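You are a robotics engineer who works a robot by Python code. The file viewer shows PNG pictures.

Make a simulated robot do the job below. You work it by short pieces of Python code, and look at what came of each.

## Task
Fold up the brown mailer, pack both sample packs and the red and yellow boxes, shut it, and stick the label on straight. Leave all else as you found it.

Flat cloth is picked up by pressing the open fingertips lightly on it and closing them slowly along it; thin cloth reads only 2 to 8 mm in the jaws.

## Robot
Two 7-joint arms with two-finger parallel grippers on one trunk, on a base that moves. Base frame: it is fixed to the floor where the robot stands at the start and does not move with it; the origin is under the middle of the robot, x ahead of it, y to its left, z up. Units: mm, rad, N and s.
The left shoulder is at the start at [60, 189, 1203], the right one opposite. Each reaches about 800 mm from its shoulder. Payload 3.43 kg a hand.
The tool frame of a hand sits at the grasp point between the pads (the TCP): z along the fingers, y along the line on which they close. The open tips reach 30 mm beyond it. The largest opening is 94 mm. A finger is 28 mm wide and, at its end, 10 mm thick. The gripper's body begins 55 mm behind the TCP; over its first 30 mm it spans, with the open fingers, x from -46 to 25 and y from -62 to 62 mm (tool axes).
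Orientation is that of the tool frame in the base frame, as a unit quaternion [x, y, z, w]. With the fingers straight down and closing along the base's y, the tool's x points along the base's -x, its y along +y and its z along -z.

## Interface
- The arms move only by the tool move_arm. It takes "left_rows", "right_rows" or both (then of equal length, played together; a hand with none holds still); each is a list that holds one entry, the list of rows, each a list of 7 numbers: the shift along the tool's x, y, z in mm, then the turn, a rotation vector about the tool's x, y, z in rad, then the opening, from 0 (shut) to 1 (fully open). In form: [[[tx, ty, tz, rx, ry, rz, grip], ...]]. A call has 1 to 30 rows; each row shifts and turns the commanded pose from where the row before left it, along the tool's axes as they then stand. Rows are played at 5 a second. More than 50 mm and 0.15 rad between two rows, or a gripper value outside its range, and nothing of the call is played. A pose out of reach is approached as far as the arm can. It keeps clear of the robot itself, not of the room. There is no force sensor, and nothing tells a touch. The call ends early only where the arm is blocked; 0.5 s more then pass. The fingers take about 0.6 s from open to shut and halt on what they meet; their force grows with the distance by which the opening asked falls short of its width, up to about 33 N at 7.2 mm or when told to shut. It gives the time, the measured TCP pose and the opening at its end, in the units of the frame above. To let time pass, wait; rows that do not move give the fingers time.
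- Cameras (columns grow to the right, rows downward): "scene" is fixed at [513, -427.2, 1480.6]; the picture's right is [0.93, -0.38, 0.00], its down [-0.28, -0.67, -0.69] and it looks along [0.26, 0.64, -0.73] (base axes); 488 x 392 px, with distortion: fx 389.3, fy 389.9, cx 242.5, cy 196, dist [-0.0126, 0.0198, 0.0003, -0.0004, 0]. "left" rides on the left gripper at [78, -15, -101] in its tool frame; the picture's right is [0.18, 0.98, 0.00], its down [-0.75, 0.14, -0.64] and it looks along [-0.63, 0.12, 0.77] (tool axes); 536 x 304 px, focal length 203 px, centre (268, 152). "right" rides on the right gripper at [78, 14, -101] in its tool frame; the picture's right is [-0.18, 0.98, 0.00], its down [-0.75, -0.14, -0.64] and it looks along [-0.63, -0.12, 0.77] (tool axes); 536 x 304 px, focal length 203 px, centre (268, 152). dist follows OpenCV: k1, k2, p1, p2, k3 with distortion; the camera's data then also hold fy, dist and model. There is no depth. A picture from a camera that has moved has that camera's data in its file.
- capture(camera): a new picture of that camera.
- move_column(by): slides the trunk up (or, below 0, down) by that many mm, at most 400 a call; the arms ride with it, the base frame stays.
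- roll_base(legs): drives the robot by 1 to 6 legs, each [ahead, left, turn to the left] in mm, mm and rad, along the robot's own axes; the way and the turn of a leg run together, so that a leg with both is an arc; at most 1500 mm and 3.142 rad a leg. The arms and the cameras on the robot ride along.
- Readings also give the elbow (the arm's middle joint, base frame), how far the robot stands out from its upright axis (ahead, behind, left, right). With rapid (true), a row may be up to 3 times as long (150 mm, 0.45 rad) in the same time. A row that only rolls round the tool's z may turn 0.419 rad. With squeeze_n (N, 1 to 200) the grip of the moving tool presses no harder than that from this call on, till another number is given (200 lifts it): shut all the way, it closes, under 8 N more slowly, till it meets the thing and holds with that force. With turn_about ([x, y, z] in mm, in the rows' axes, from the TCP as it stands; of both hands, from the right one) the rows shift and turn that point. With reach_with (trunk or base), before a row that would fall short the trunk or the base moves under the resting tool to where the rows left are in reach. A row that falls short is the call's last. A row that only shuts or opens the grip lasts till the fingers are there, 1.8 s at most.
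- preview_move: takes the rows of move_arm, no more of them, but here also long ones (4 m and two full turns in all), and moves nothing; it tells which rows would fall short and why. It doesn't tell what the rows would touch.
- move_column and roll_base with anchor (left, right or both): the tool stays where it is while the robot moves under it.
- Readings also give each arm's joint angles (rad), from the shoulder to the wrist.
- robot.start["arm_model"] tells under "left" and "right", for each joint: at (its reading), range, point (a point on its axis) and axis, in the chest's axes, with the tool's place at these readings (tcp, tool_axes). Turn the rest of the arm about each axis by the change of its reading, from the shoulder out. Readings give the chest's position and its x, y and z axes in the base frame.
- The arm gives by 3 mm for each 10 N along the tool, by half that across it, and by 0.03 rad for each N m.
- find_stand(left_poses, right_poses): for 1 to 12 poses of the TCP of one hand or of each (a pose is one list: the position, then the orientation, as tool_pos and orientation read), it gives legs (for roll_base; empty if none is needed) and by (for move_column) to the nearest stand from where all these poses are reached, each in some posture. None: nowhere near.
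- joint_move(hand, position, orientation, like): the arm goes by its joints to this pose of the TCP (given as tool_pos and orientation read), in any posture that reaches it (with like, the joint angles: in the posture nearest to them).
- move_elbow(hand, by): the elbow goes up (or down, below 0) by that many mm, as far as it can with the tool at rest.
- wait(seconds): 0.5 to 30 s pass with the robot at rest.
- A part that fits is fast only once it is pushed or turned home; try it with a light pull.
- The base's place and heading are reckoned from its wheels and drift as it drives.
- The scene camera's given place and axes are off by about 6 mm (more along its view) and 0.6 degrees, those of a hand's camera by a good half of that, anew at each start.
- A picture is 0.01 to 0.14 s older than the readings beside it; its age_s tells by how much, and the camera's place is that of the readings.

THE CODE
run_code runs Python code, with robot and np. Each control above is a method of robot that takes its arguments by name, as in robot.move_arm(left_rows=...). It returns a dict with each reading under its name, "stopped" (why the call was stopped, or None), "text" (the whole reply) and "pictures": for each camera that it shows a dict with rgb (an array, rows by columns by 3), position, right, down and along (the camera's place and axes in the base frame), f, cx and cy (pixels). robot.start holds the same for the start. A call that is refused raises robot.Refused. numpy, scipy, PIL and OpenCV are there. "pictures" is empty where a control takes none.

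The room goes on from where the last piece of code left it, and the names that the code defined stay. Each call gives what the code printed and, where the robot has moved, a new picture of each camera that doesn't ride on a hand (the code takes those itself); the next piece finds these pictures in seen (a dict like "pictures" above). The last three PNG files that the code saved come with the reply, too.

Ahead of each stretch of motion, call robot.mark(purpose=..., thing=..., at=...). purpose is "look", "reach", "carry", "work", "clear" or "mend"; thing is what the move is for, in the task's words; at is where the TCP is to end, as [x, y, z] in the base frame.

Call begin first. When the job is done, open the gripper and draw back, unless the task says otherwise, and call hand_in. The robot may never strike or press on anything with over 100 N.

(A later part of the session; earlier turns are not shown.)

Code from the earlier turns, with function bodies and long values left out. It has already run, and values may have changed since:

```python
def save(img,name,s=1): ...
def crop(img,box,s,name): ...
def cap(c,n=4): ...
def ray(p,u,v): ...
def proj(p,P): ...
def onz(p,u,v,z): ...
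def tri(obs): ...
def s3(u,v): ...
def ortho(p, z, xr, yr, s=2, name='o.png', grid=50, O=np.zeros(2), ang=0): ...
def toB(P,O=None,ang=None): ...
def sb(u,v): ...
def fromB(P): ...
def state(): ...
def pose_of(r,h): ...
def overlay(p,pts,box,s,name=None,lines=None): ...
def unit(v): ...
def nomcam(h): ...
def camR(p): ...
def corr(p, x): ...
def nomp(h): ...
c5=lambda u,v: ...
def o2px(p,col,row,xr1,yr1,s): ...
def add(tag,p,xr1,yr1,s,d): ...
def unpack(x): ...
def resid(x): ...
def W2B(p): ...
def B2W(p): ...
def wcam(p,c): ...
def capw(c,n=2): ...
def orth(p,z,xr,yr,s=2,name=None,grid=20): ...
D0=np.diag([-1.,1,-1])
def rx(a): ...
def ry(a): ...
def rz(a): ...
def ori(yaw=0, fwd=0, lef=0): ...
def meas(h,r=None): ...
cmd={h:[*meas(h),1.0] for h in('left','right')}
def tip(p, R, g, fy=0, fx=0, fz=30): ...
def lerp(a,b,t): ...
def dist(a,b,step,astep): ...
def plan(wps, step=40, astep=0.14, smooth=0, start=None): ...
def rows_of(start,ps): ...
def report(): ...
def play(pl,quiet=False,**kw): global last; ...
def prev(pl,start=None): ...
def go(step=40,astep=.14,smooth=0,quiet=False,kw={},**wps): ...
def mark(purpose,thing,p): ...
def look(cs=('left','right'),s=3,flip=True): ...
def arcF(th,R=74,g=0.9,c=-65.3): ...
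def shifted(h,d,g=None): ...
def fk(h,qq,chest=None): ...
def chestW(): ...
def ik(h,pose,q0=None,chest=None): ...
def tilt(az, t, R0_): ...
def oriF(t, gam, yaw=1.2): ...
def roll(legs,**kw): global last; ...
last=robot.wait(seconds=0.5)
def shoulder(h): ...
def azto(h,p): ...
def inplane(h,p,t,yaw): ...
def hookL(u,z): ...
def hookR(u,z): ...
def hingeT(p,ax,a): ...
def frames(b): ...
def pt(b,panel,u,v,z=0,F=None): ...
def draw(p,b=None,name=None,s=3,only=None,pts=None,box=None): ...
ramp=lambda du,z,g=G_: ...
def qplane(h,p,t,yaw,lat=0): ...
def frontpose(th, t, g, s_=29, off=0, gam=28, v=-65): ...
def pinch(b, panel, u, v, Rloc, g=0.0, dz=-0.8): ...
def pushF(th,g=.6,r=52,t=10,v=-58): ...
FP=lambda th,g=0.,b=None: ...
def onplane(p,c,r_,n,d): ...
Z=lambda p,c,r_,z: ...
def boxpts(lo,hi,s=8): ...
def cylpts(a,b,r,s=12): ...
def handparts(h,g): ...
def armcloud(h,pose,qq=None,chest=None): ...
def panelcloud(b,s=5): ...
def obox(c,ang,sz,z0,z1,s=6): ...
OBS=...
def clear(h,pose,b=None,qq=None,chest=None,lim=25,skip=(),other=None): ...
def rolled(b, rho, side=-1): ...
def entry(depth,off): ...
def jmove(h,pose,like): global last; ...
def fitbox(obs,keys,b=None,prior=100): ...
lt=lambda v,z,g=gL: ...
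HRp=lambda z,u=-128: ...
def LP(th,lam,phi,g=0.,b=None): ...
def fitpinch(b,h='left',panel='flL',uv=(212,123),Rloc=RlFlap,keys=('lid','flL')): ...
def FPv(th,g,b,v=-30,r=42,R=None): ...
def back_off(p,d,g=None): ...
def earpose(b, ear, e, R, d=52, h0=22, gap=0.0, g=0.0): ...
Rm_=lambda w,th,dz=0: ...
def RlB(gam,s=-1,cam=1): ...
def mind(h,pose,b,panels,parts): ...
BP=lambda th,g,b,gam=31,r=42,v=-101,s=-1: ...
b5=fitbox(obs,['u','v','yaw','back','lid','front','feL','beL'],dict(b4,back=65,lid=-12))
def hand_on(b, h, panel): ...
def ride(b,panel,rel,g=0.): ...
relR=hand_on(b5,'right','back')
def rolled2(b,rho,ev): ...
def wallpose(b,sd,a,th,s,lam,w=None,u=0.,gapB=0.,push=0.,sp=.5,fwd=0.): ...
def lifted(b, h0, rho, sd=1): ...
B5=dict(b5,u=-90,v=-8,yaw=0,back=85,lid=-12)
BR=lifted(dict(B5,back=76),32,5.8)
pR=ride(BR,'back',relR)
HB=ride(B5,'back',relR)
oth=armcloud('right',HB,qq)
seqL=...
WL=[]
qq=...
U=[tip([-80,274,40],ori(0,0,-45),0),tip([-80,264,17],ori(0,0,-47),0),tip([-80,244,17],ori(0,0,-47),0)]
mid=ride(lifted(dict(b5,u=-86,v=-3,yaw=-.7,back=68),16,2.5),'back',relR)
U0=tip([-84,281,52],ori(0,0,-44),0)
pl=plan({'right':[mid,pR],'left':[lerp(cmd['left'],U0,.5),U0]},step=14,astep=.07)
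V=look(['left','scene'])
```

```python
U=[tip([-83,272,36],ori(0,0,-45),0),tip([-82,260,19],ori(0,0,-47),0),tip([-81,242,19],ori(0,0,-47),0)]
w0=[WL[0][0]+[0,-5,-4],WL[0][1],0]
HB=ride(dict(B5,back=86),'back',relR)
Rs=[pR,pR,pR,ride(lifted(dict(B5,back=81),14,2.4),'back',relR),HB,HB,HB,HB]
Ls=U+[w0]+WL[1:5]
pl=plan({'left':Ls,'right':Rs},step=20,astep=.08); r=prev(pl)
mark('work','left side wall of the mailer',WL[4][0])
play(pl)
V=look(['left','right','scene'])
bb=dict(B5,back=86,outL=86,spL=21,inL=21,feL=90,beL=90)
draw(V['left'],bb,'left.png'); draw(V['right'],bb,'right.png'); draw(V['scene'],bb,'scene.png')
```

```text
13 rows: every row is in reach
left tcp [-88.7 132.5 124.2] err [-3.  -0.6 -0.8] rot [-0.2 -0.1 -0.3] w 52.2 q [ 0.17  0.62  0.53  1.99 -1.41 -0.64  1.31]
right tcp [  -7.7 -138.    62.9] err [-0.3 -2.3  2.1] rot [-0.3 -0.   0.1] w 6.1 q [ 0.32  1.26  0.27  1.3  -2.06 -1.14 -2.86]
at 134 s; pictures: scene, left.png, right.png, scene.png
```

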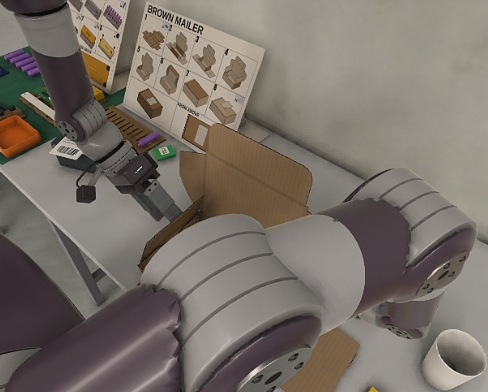

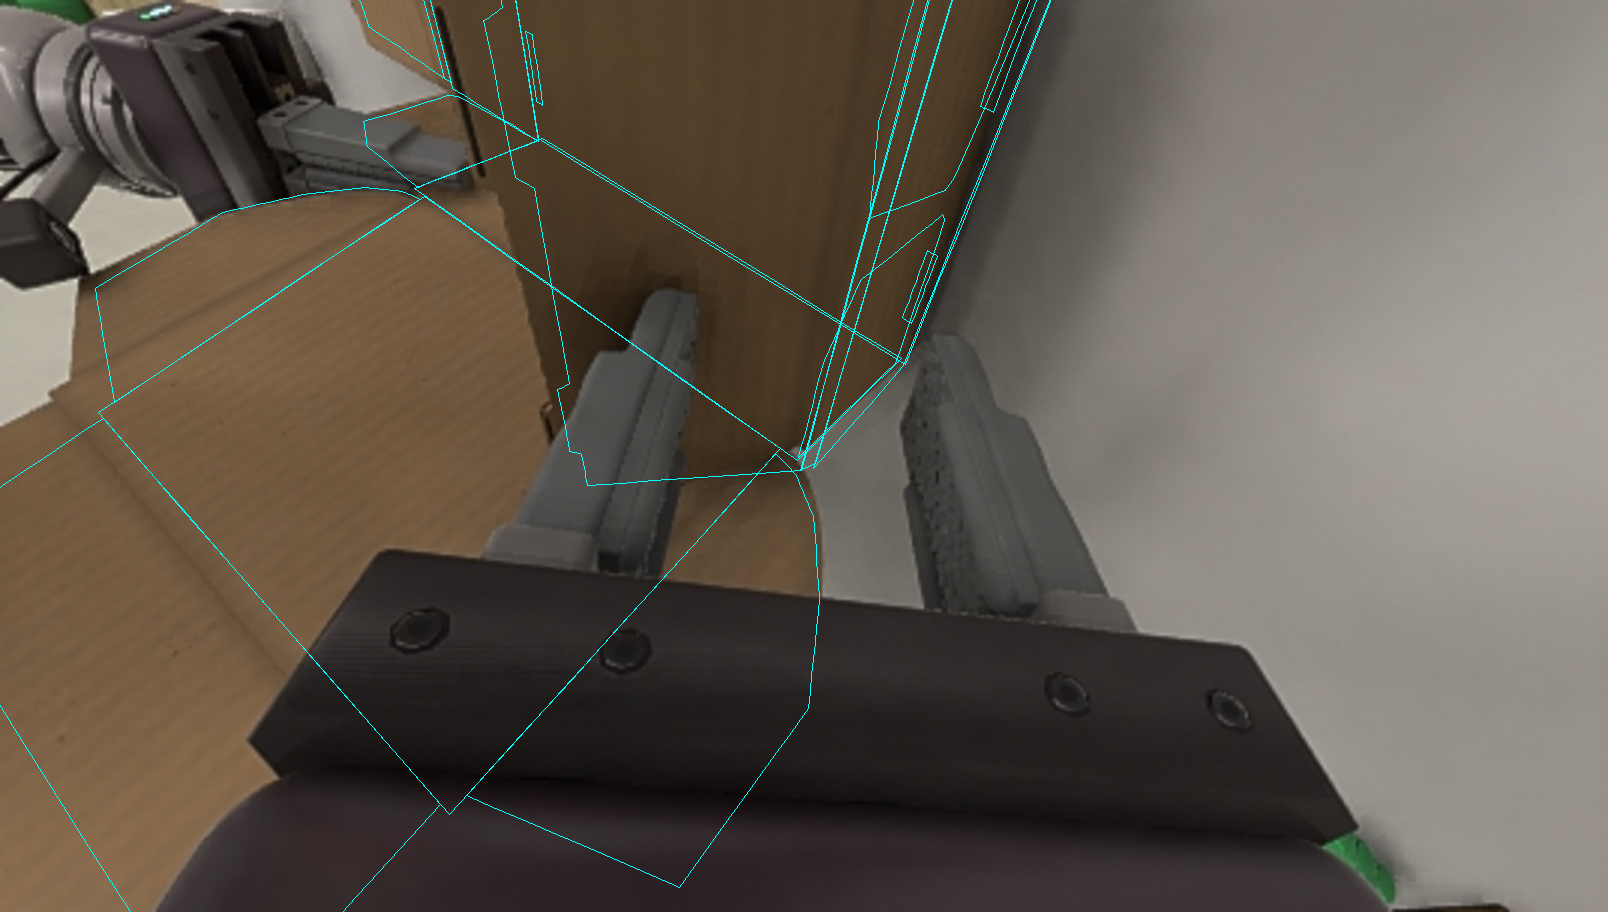

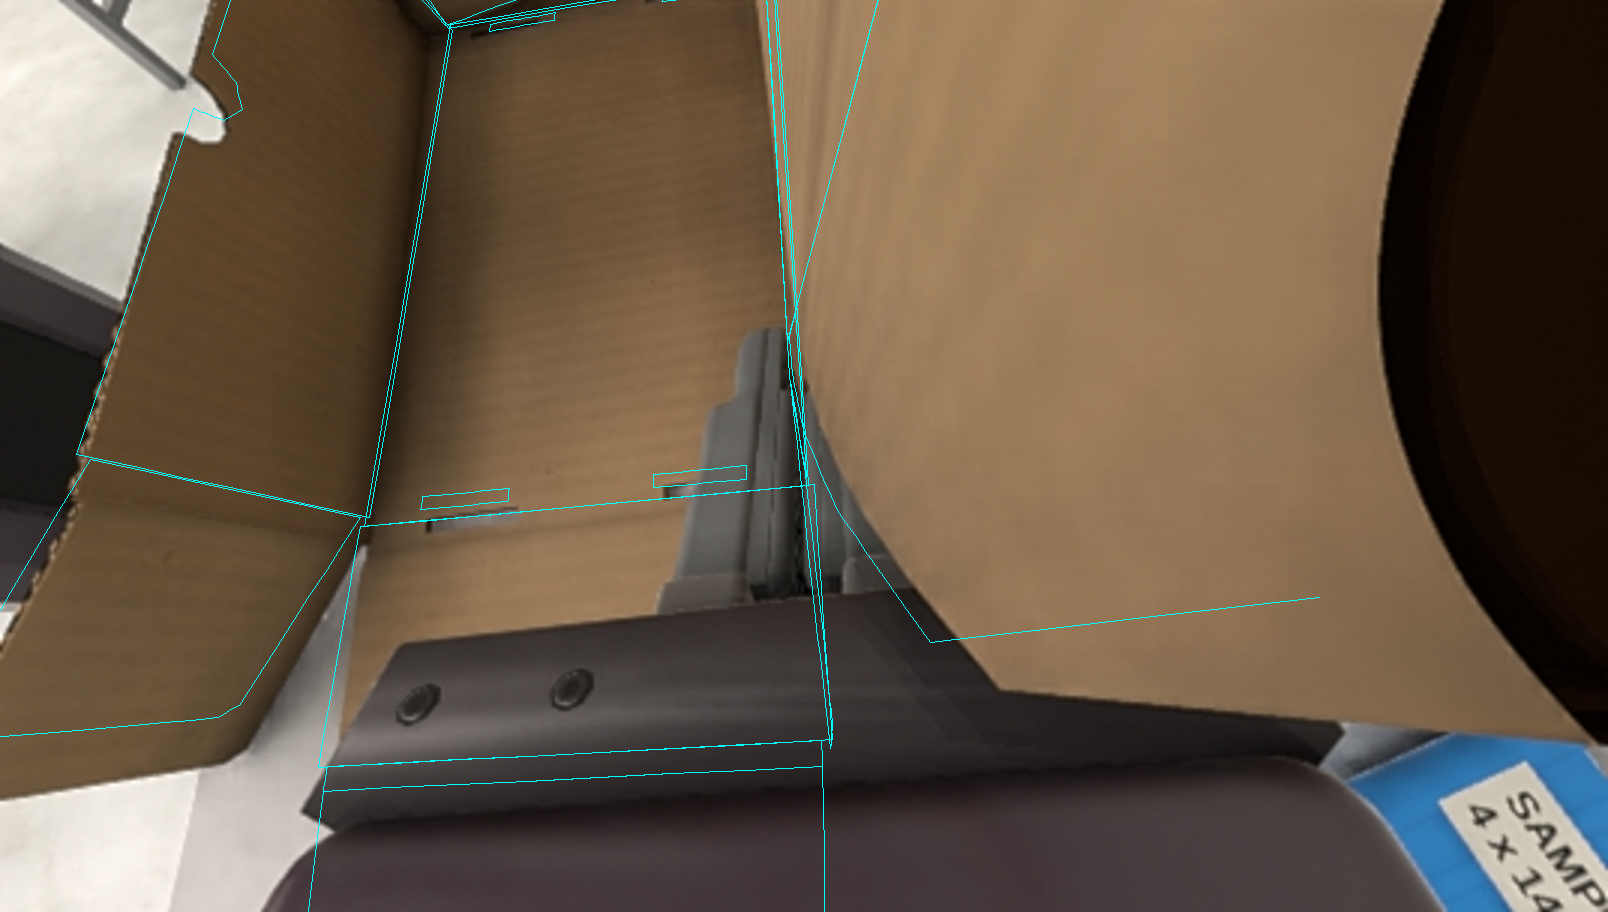

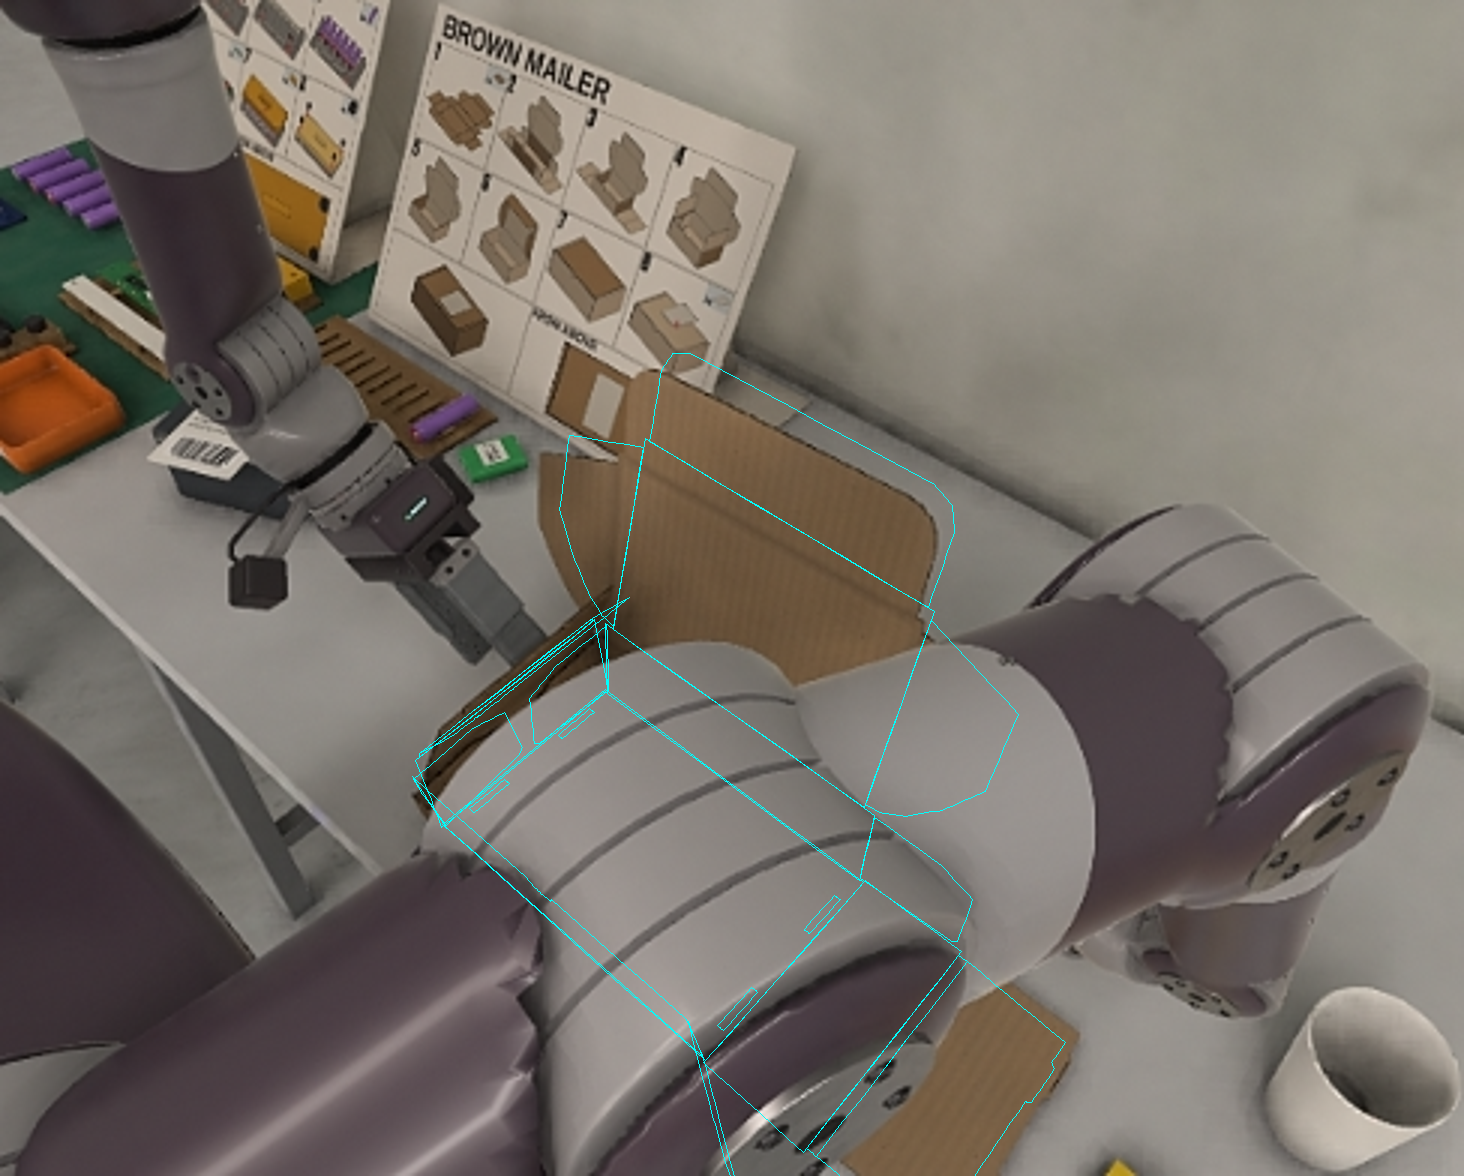

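```python
L_,R_,S_=V['left'],V['right'],V['scene']
obs=[(L_,'inL',-26,268.5,498,195),(L_,'inL',28,271.5,541,405),(L_,'lid',297,-107,48,395),(L_,'outL',77.5,118,912,358),
(R_,'bot',-75.8,118,432,37),(R_,'bot',-56,112,472,35),(R_,'bot',-56,-112,428,527),(R_,'bot',-25,-112,520,513),(R_,'bot',25,-112,665,492),(R_,'front',-138.8,0,226,125),
(S_,'flL',269,170,541,453),(S_,'lid',297,107,617,455),(S_,'inR',70.6,-268.5,1079,1033),(S_,'front',-149,115,413,797),(S_,'inL',70.6,268.5,612,588)]
b6=fitbox(obs,['u','v','z','yaw','roll','pitch','back','lid','front','outL','spL','inL'],bb,prior=[50,50,1,10,1,1,10,10,10,10,10,10])
draw(L_,b6,'left.png'); draw(R_,b6,'right.png'); draw(S_,b6,'scene.png')
```

```text
{'u': -90.7, 'v': -13.1, 'z': 1.2, 'yaw': 2.7, 'roll': -0.1, 'pitch': 0.6, 'back': 86.9, 'lid': -4.7, 'front': 79.7, 'outL': 88.0, 'spL': 14.7, 'inL': 14.9} res px [ 0.2 -1.3  0.4  1.4  1.1 -1.5 -2.3 -1.6  0.3 -0.   0.5  1.1 -0.  -1.1 -0.8 -0.6  0.3 -0.4 -0.5  1.2 -0.2 -1.  -0.7 -0.4 -0.2 -1.6 -0.3 -2.1  1.6
 -0.5]
at 134 s; pictures: left.png, right.png, scene.png
```

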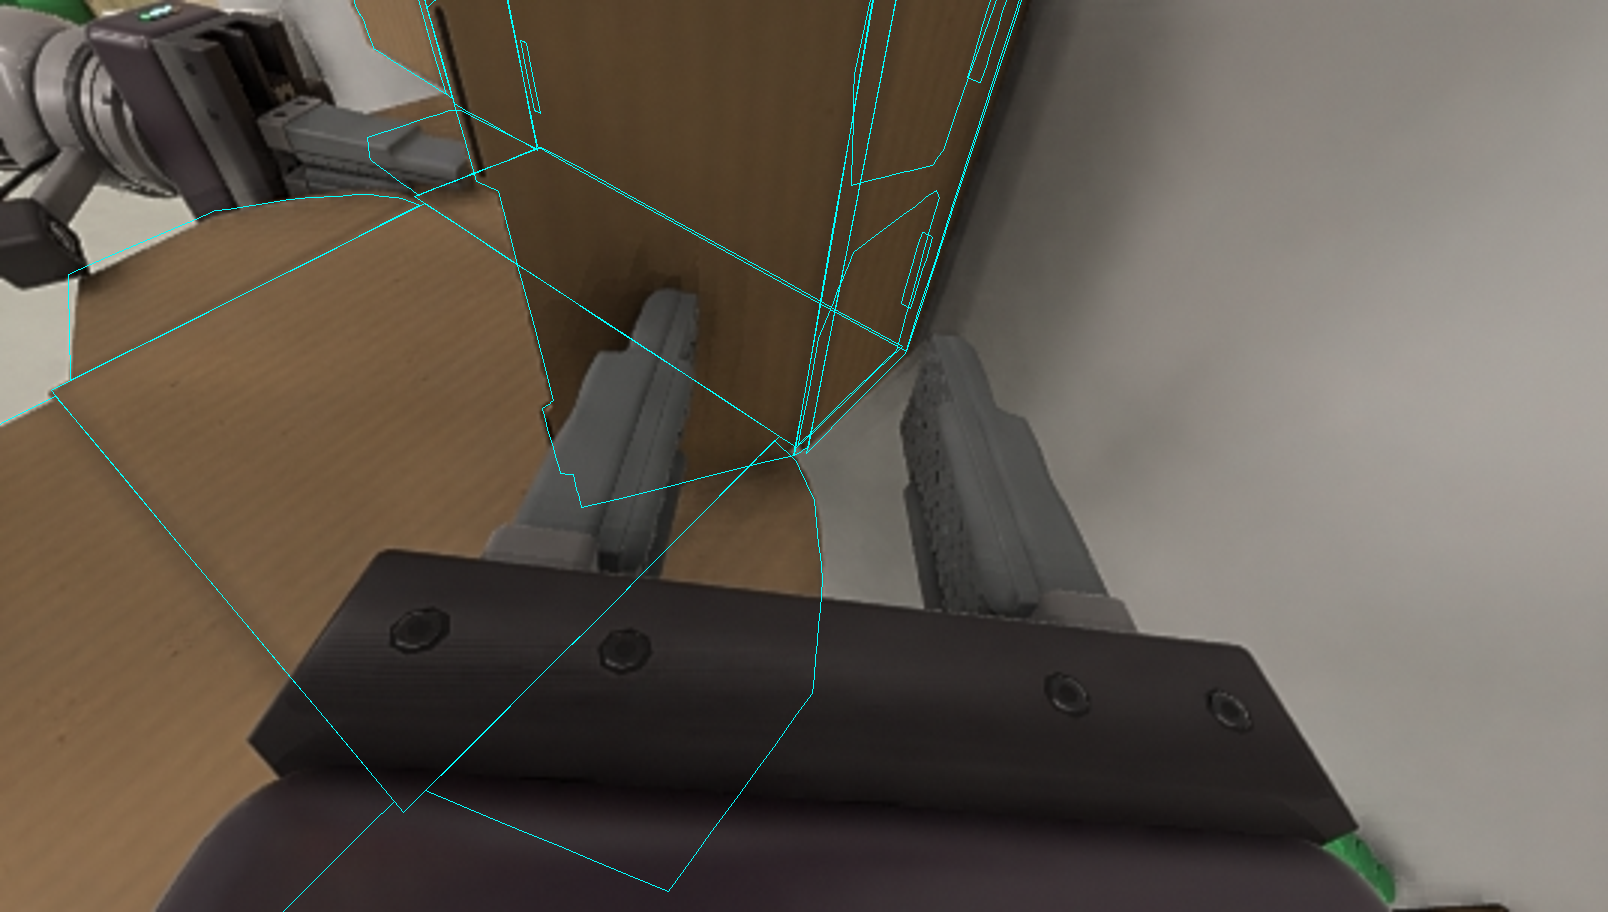

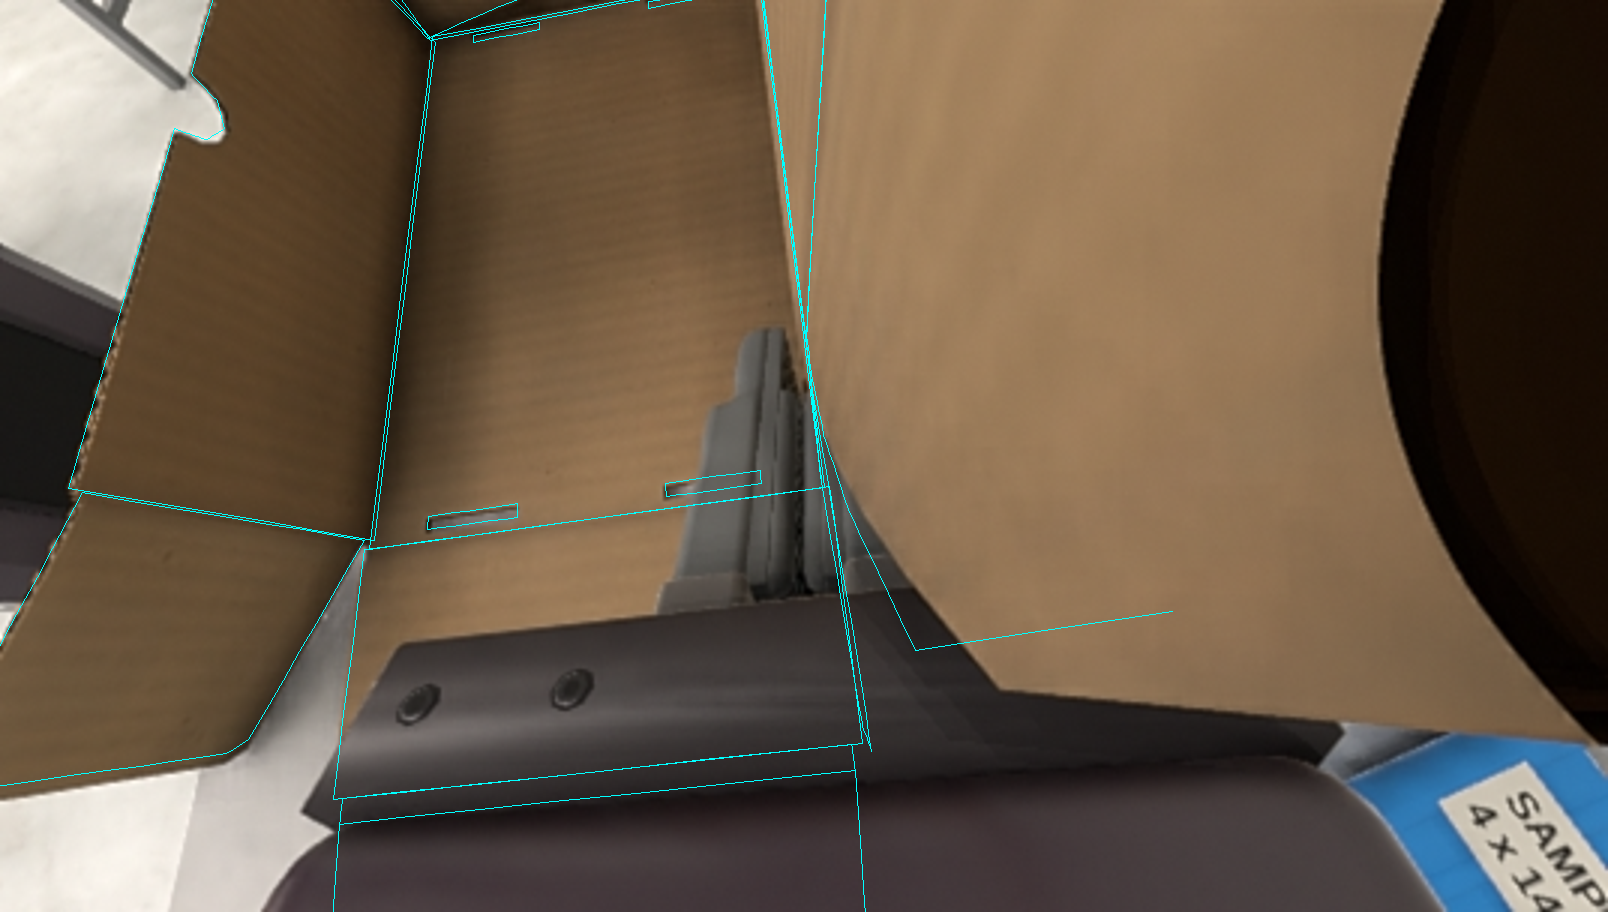

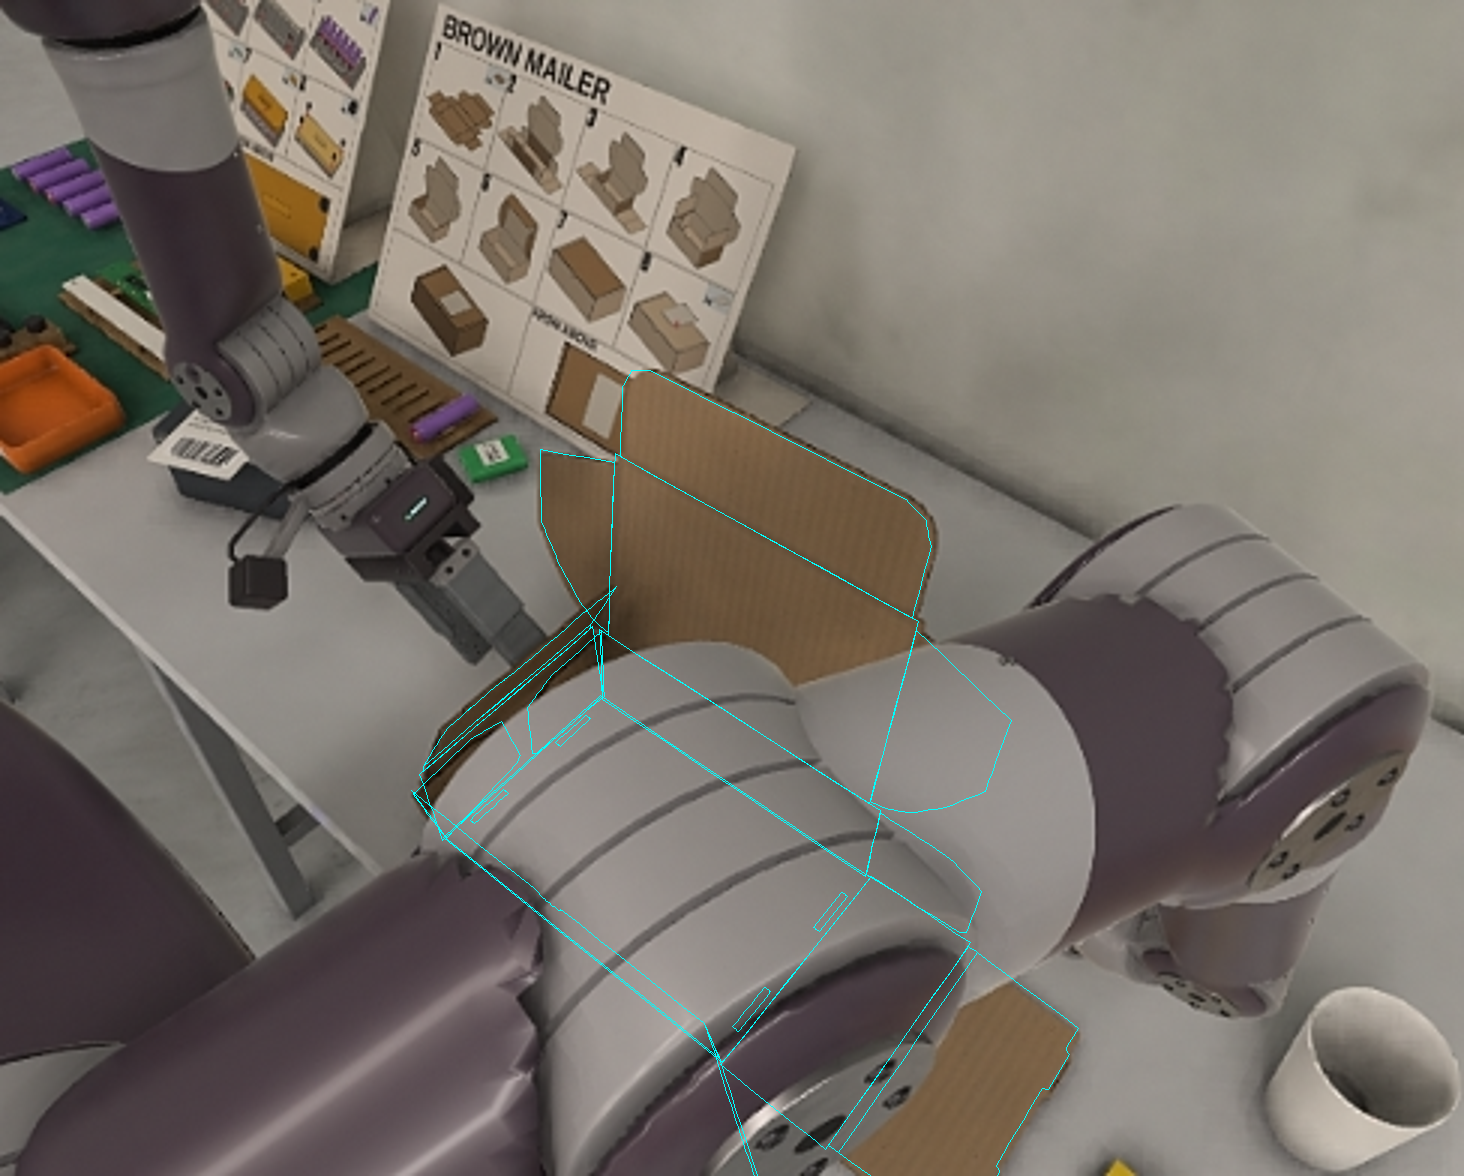

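```python
B6=dict(b6,z=.5,roll=0,pitch=.2,v=-12.3,feL=90,beL=90)
seqL=[(90,48,50,33,56,12),(90,70,48,29,61,13),(90,94,46,24,None,15),(90,120,45,18,None,17),(90,145,47,10,None,18),(90,165,49,3,None,18),(90,180,50,0,None,18)]
qq=last['left_joint angles']; WL=[]
for a,th,s,lam,w,fw in seqL:
    p,bb=wallpose(B6,1,a,th,s,lam,w,u=12,gapB=1.5 if th<130 else .5,fwd=fw); WL.append(p); qq,er=ik('left',p,qq)
    print(a,th,(p[0]+p[1][:,2]*30).round(),round(p[2]*94),qq.round(2),clear('left',p,bb,qq,other=oth,lim=18,skip=[('finger','feL'),('finger','beL')]))
r=prev(plan({'left':WL},step=12,astep=.06))
mark('work','left inner wall of the mailer',WL[-1][0])
go(left=WL[:4],step=12,astep=.06)
V=look(['left','right','scene'])
bb=dict(B6,outL=90,spL=60,inL=60)
draw(V['left'],bb,'left.png',only=['bot','outL','spL','inL','front','back']); draw(V['right'],bb,'right.png'); draw(V['scene'],bb,'scene.png')
```

```text
90 48 [-84. 102.  96.] 56 [ 0.09  0.57  0.61  1.98 -1.21 -0.62  1.23] finger-inL 4
90 70 [-83.  86.  86.] 61 [-0.02  0.54  0.67  1.95 -1.02 -0.56  1.15] finger-outL 7, finger-spL 9, finger-inL 4
90 94 [-83.  84.  68.] 63 [-0.1   0.52  0.76  1.89 -0.79 -0.51  0.99] finger-outL 7, finger-spL 15, finger-inL 4
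90 120 [-83.  85.  50.] 56 [-0.19  0.51  0.85  1.82 -0.51 -0.47  0.79] finger-outL 7, finger-spL 17, finger-inL 5
90 145 [-83.  90.  36.] 42 [-0.29  0.52  0.88  1.77 -0.14 -0.39  0.5 ] finger-outL 6, finger-spL 14, finger-inL 5
90 165 [-84.  97.  27.] 27 [-0.36  0.6   0.8   1.79  0.22 -0.36  0.2 ] finger-outL 6, finger-spL 8, finger-inL 6
90 180 [-84. 103.  23.] 14 [-0.37  0.64  0.76  1.8   0.36 -0.37  0.07] finger-outL 5, finger-spL 5, finger-inL 5
12 rows: every row is in reach
left tcp [-94.6  93.7  78.5] err [-2.3 -0.2  1. ] rot [-0.2 -0.2  0. ] w 56.9 q [-0.2   0.49  0.87  1.83 -0.49 -0.48  0.78]
right tcp [  -7.6 -138.5   62.9] err [-0.2 -2.8  2.1] rot [-0.3 -0.1  0.1] w 6.1 q [ 0.32  1.26  0.27  1.3  -2.06 -1.14 -2.86]
at 136 s; pictures: scene, left.png, right.png, scene.png
```

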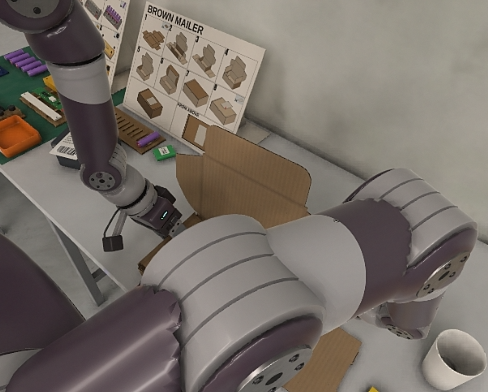

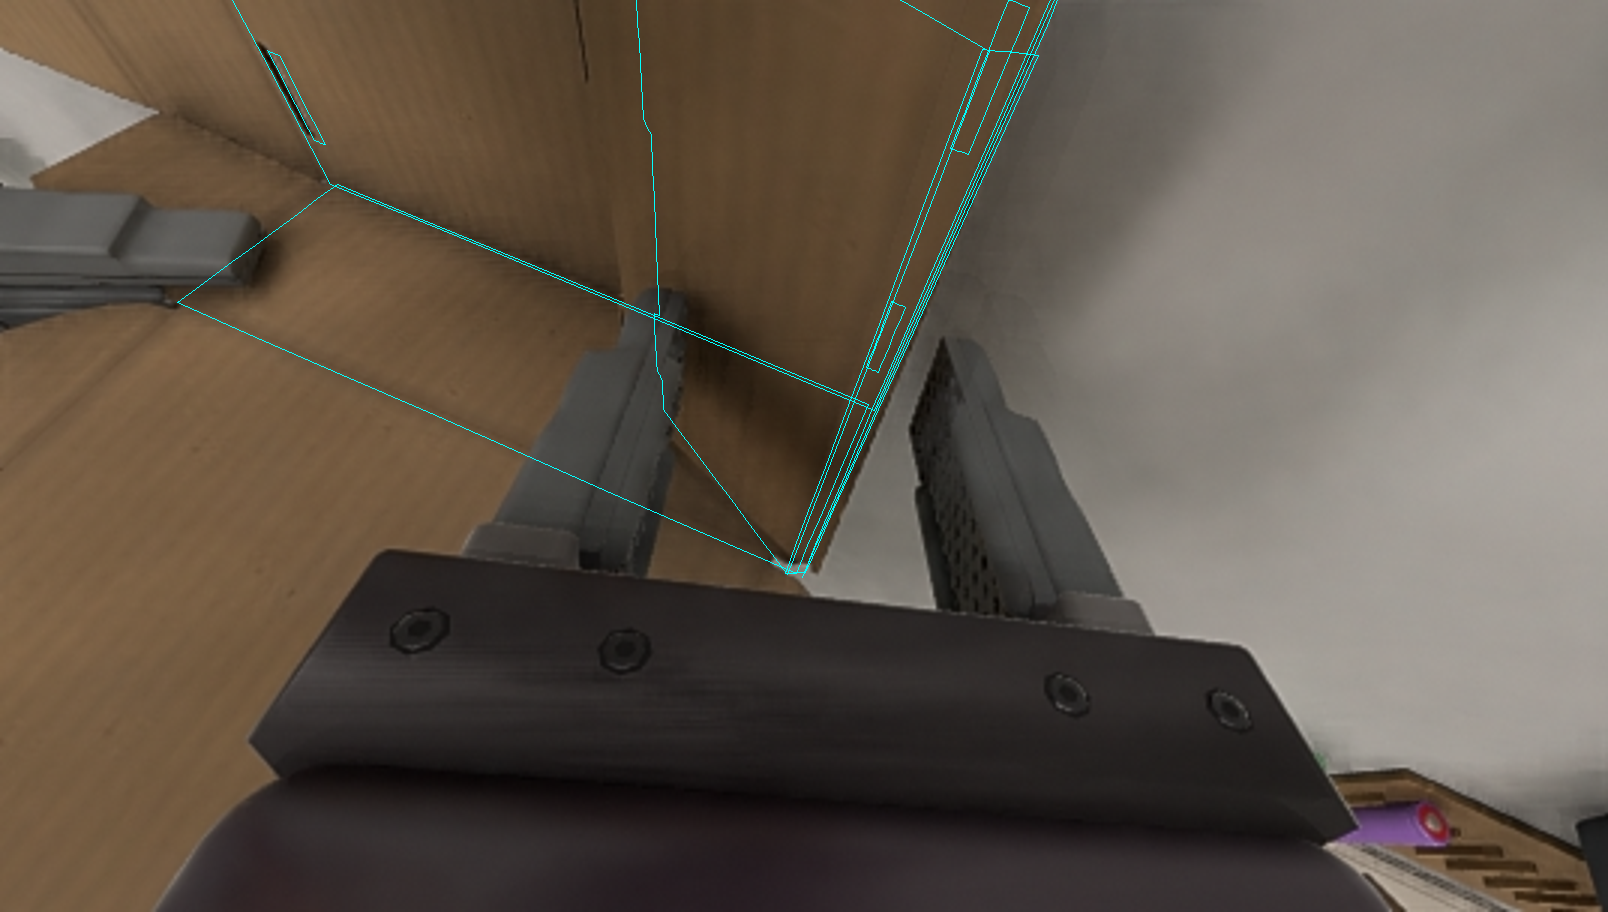

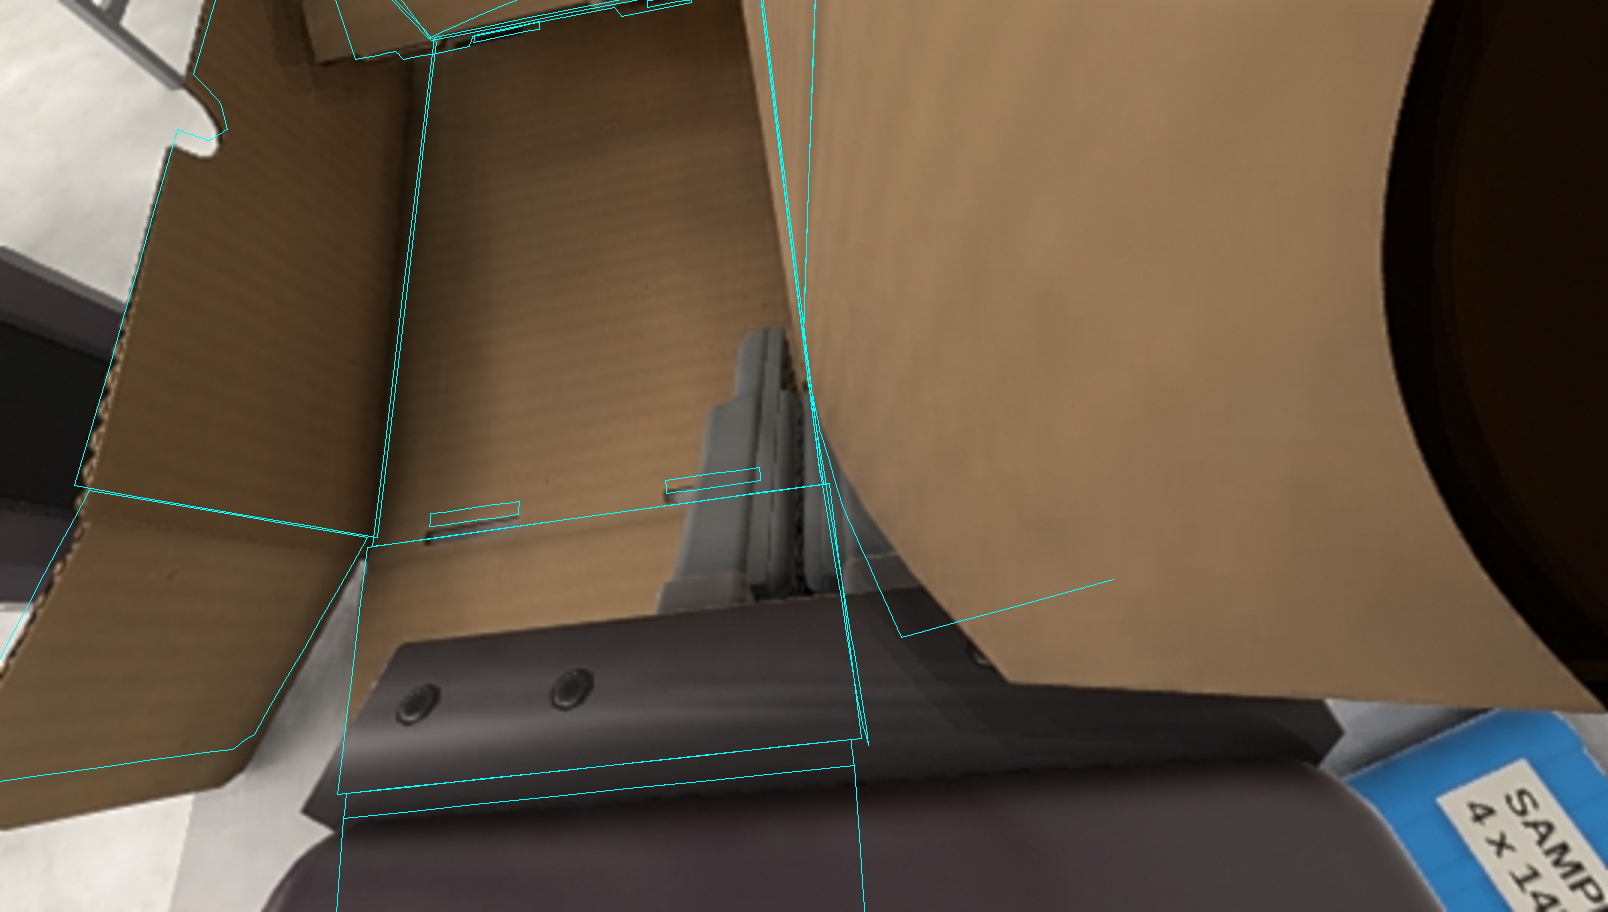

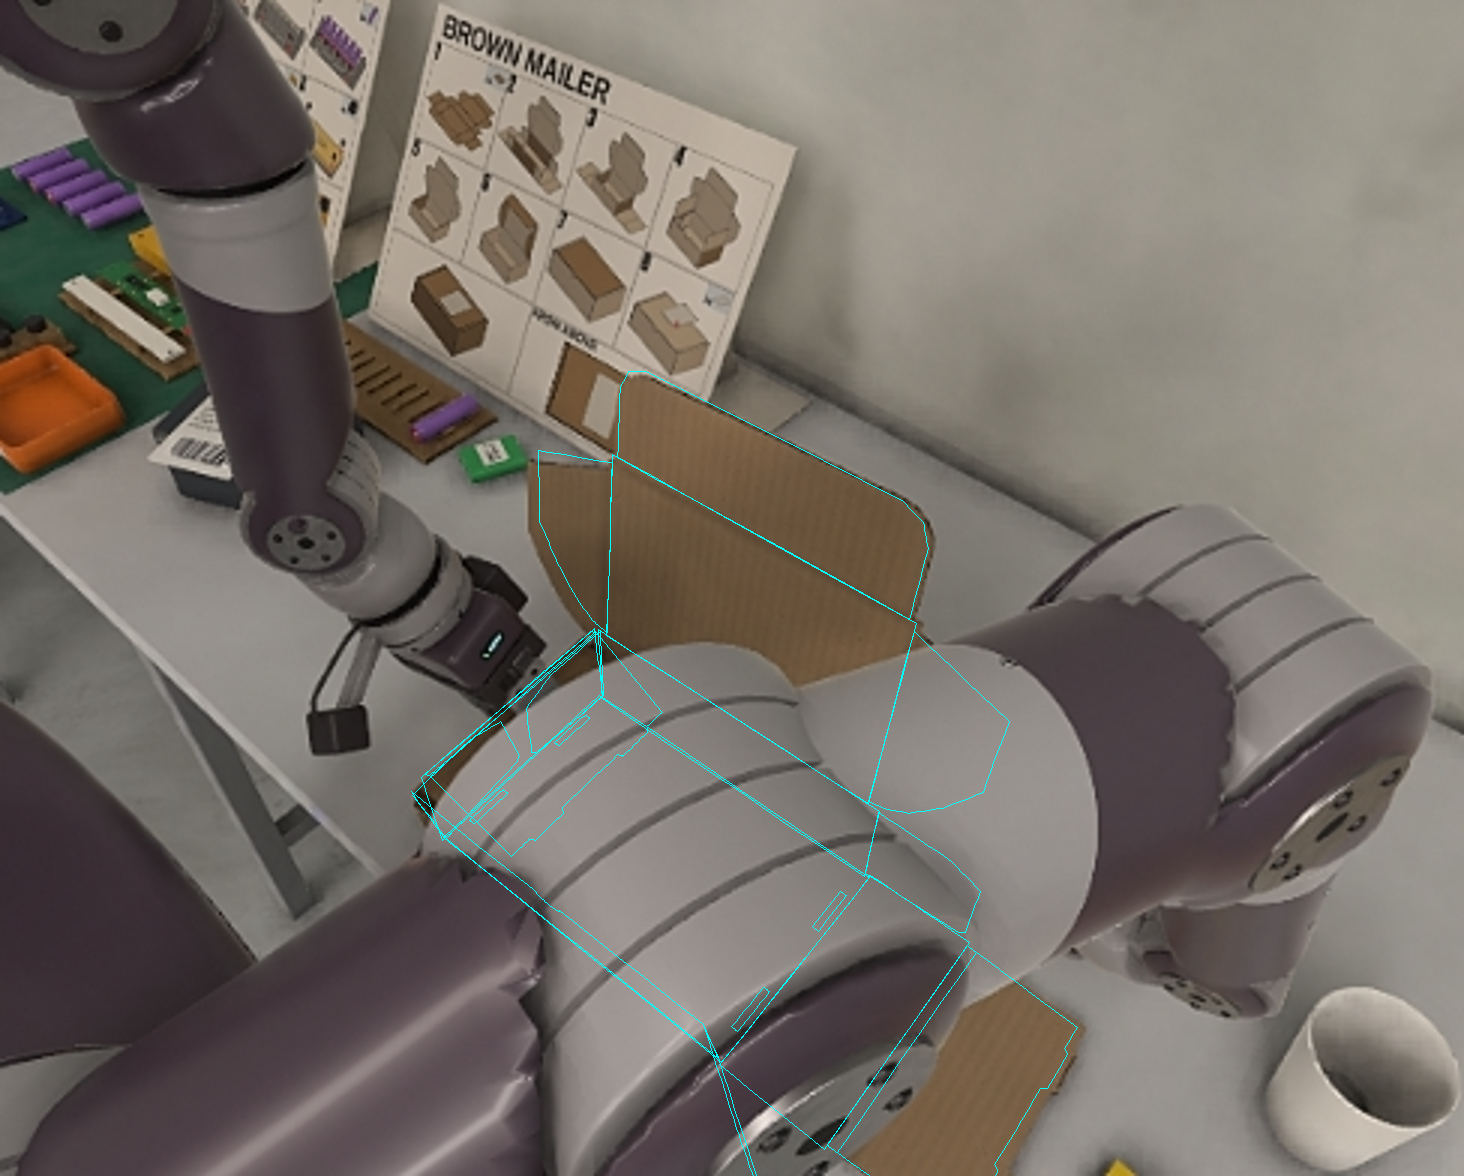

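```python
L_,R_,S_=V['left'],V['right'],V['scene']
obs=[(L_,'outL',77.5,191.5,818,572),(L_,'inL',-28,271.5,586,82),(L_,'back',148.5,-115,172,302),(L_,'bot',25,-112,260,46),
(R_,'inL',-70.6,268.5,319,63),(R_,'bot',-56,-112,426,540),(R_,'bot',-25,-112,520,523),(R_,'bot',25,-112,665,497),(R_,'front',-138.8,0,218,138),
(S_,'flL',269,170,529,460),(S_,'inR',70.6,-268.5,1085,1027),(S_,'front',-149,115,413,800)]
b7=fitbox(obs,['u','v','z','yaw','roll','pitch','back','lid','front','outL','spL','inL'],bb,prior=[50,50,1,10,1,1,3,10,10,10,10,10])
draw(L_,b7,'left.png',only=['bot','outL','spL','inL','front','back'])
```

```text
{'u': -96.0, 'v': -16.7, 'z': 1.2, 'yaw': 5.1, 'roll': 0.0, 'pitch': 0.3, 'back': 86.9, 'lid': -6.0, 'front': 85.2, 'outL': 87.9, 'spL': 68.6, 'inL': 47.0} res px [-1.9 -1.3  1.2  1.1  0.3 -0.3  0.8  0.5 -1.4 -0.2 -0.4 -0.  -1.8  0.2 -0.6 -0.1  0.4  2.1 -0.4 -0.6 -0.6 -2.   0.6  0.2]
at 136 s; pictures: left.png
```

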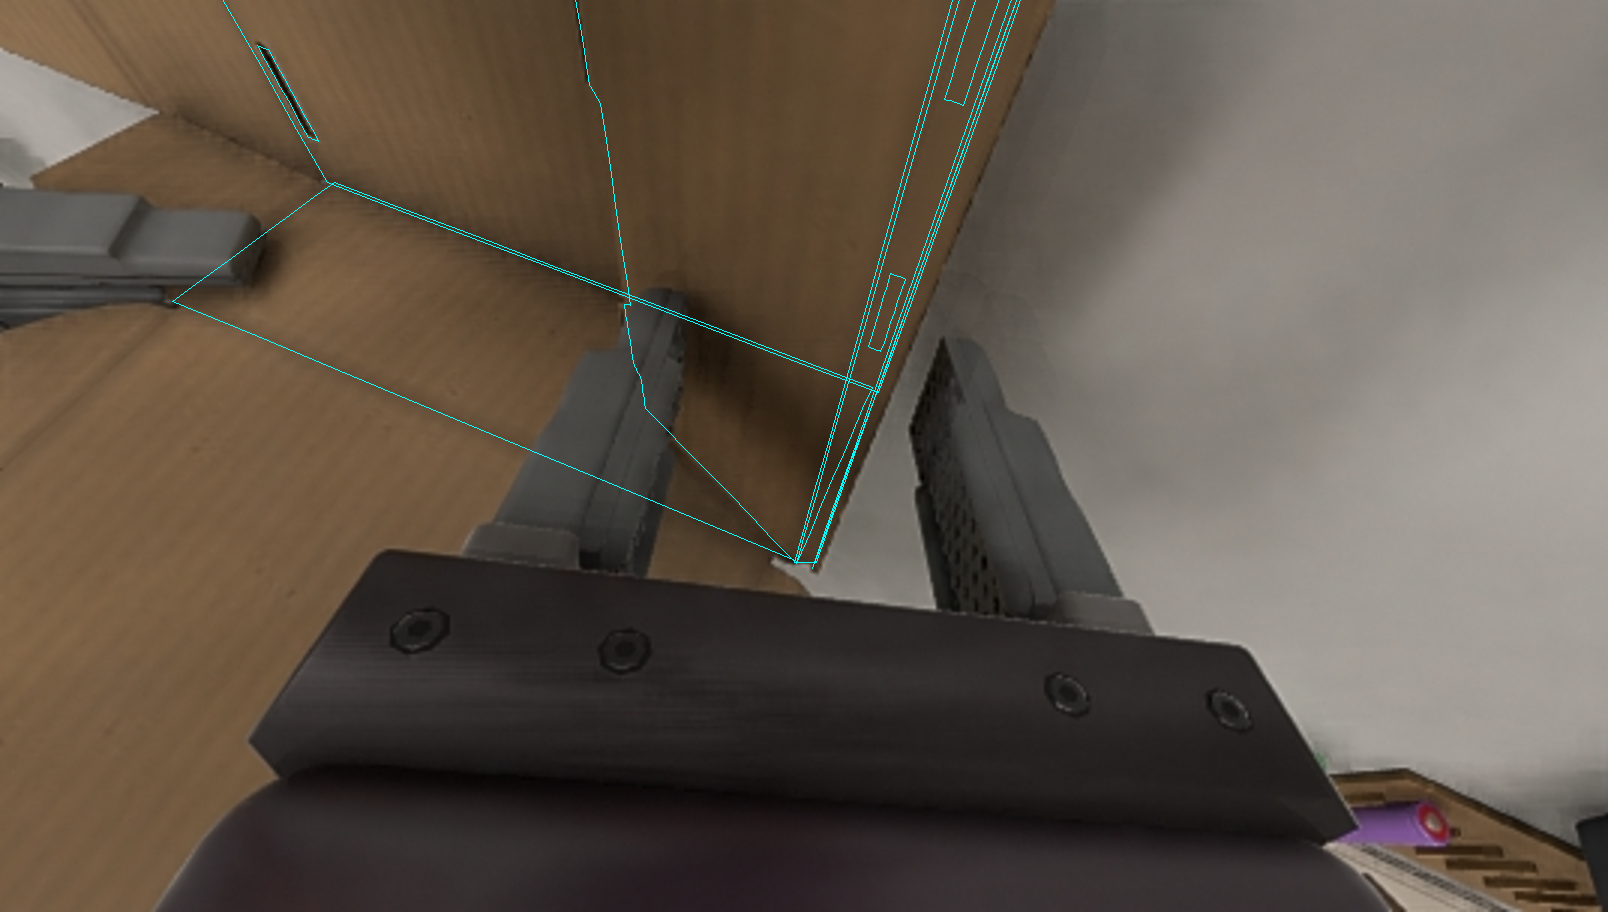

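```python
B7=dict(B6,u=-94,v=-14.8,yaw=3.8,front=85)
WL2=[wallpose(B7,1,a,th,s,lam,w,u=15,gapB=.3,fwd=fw)[0] for a,th,s,lam,w,fw in [(90,143,46,10,None,18),(90,163,48,3,None,18),(90,174,50,1,None,18),(90,180,51,0,None,18)]]
go(left=WL2,step=7,astep=.045)
V=look(['left','right'])
bb=dict(B7,outL=90,spL=90,inL=90)
draw(V['left'],bb,'left.png',only=['bot','outL','spL','inL','front','back']); crop(V['right']['rgb'],(90,0,290,80),8,'right.png')
```

```text
left tcp [-97.2  93.1  60.2] err [-1.4 -7.1  9.5] rot [-2.  -0.2 -0.3] w 22.9 q [-0.39  0.53  0.88  1.74  0.32 -0.34  0.14]
right tcp [  -7.8 -137.9   62.5] err [-0.4 -2.3  1.7] rot [-0.2 -0.1 -0.2] w 6.1 q [ 0.32  1.26  0.27  1.3  -2.06 -1.14 -2.86]
at 138 s; pictures: scene, left.png, right.png
```

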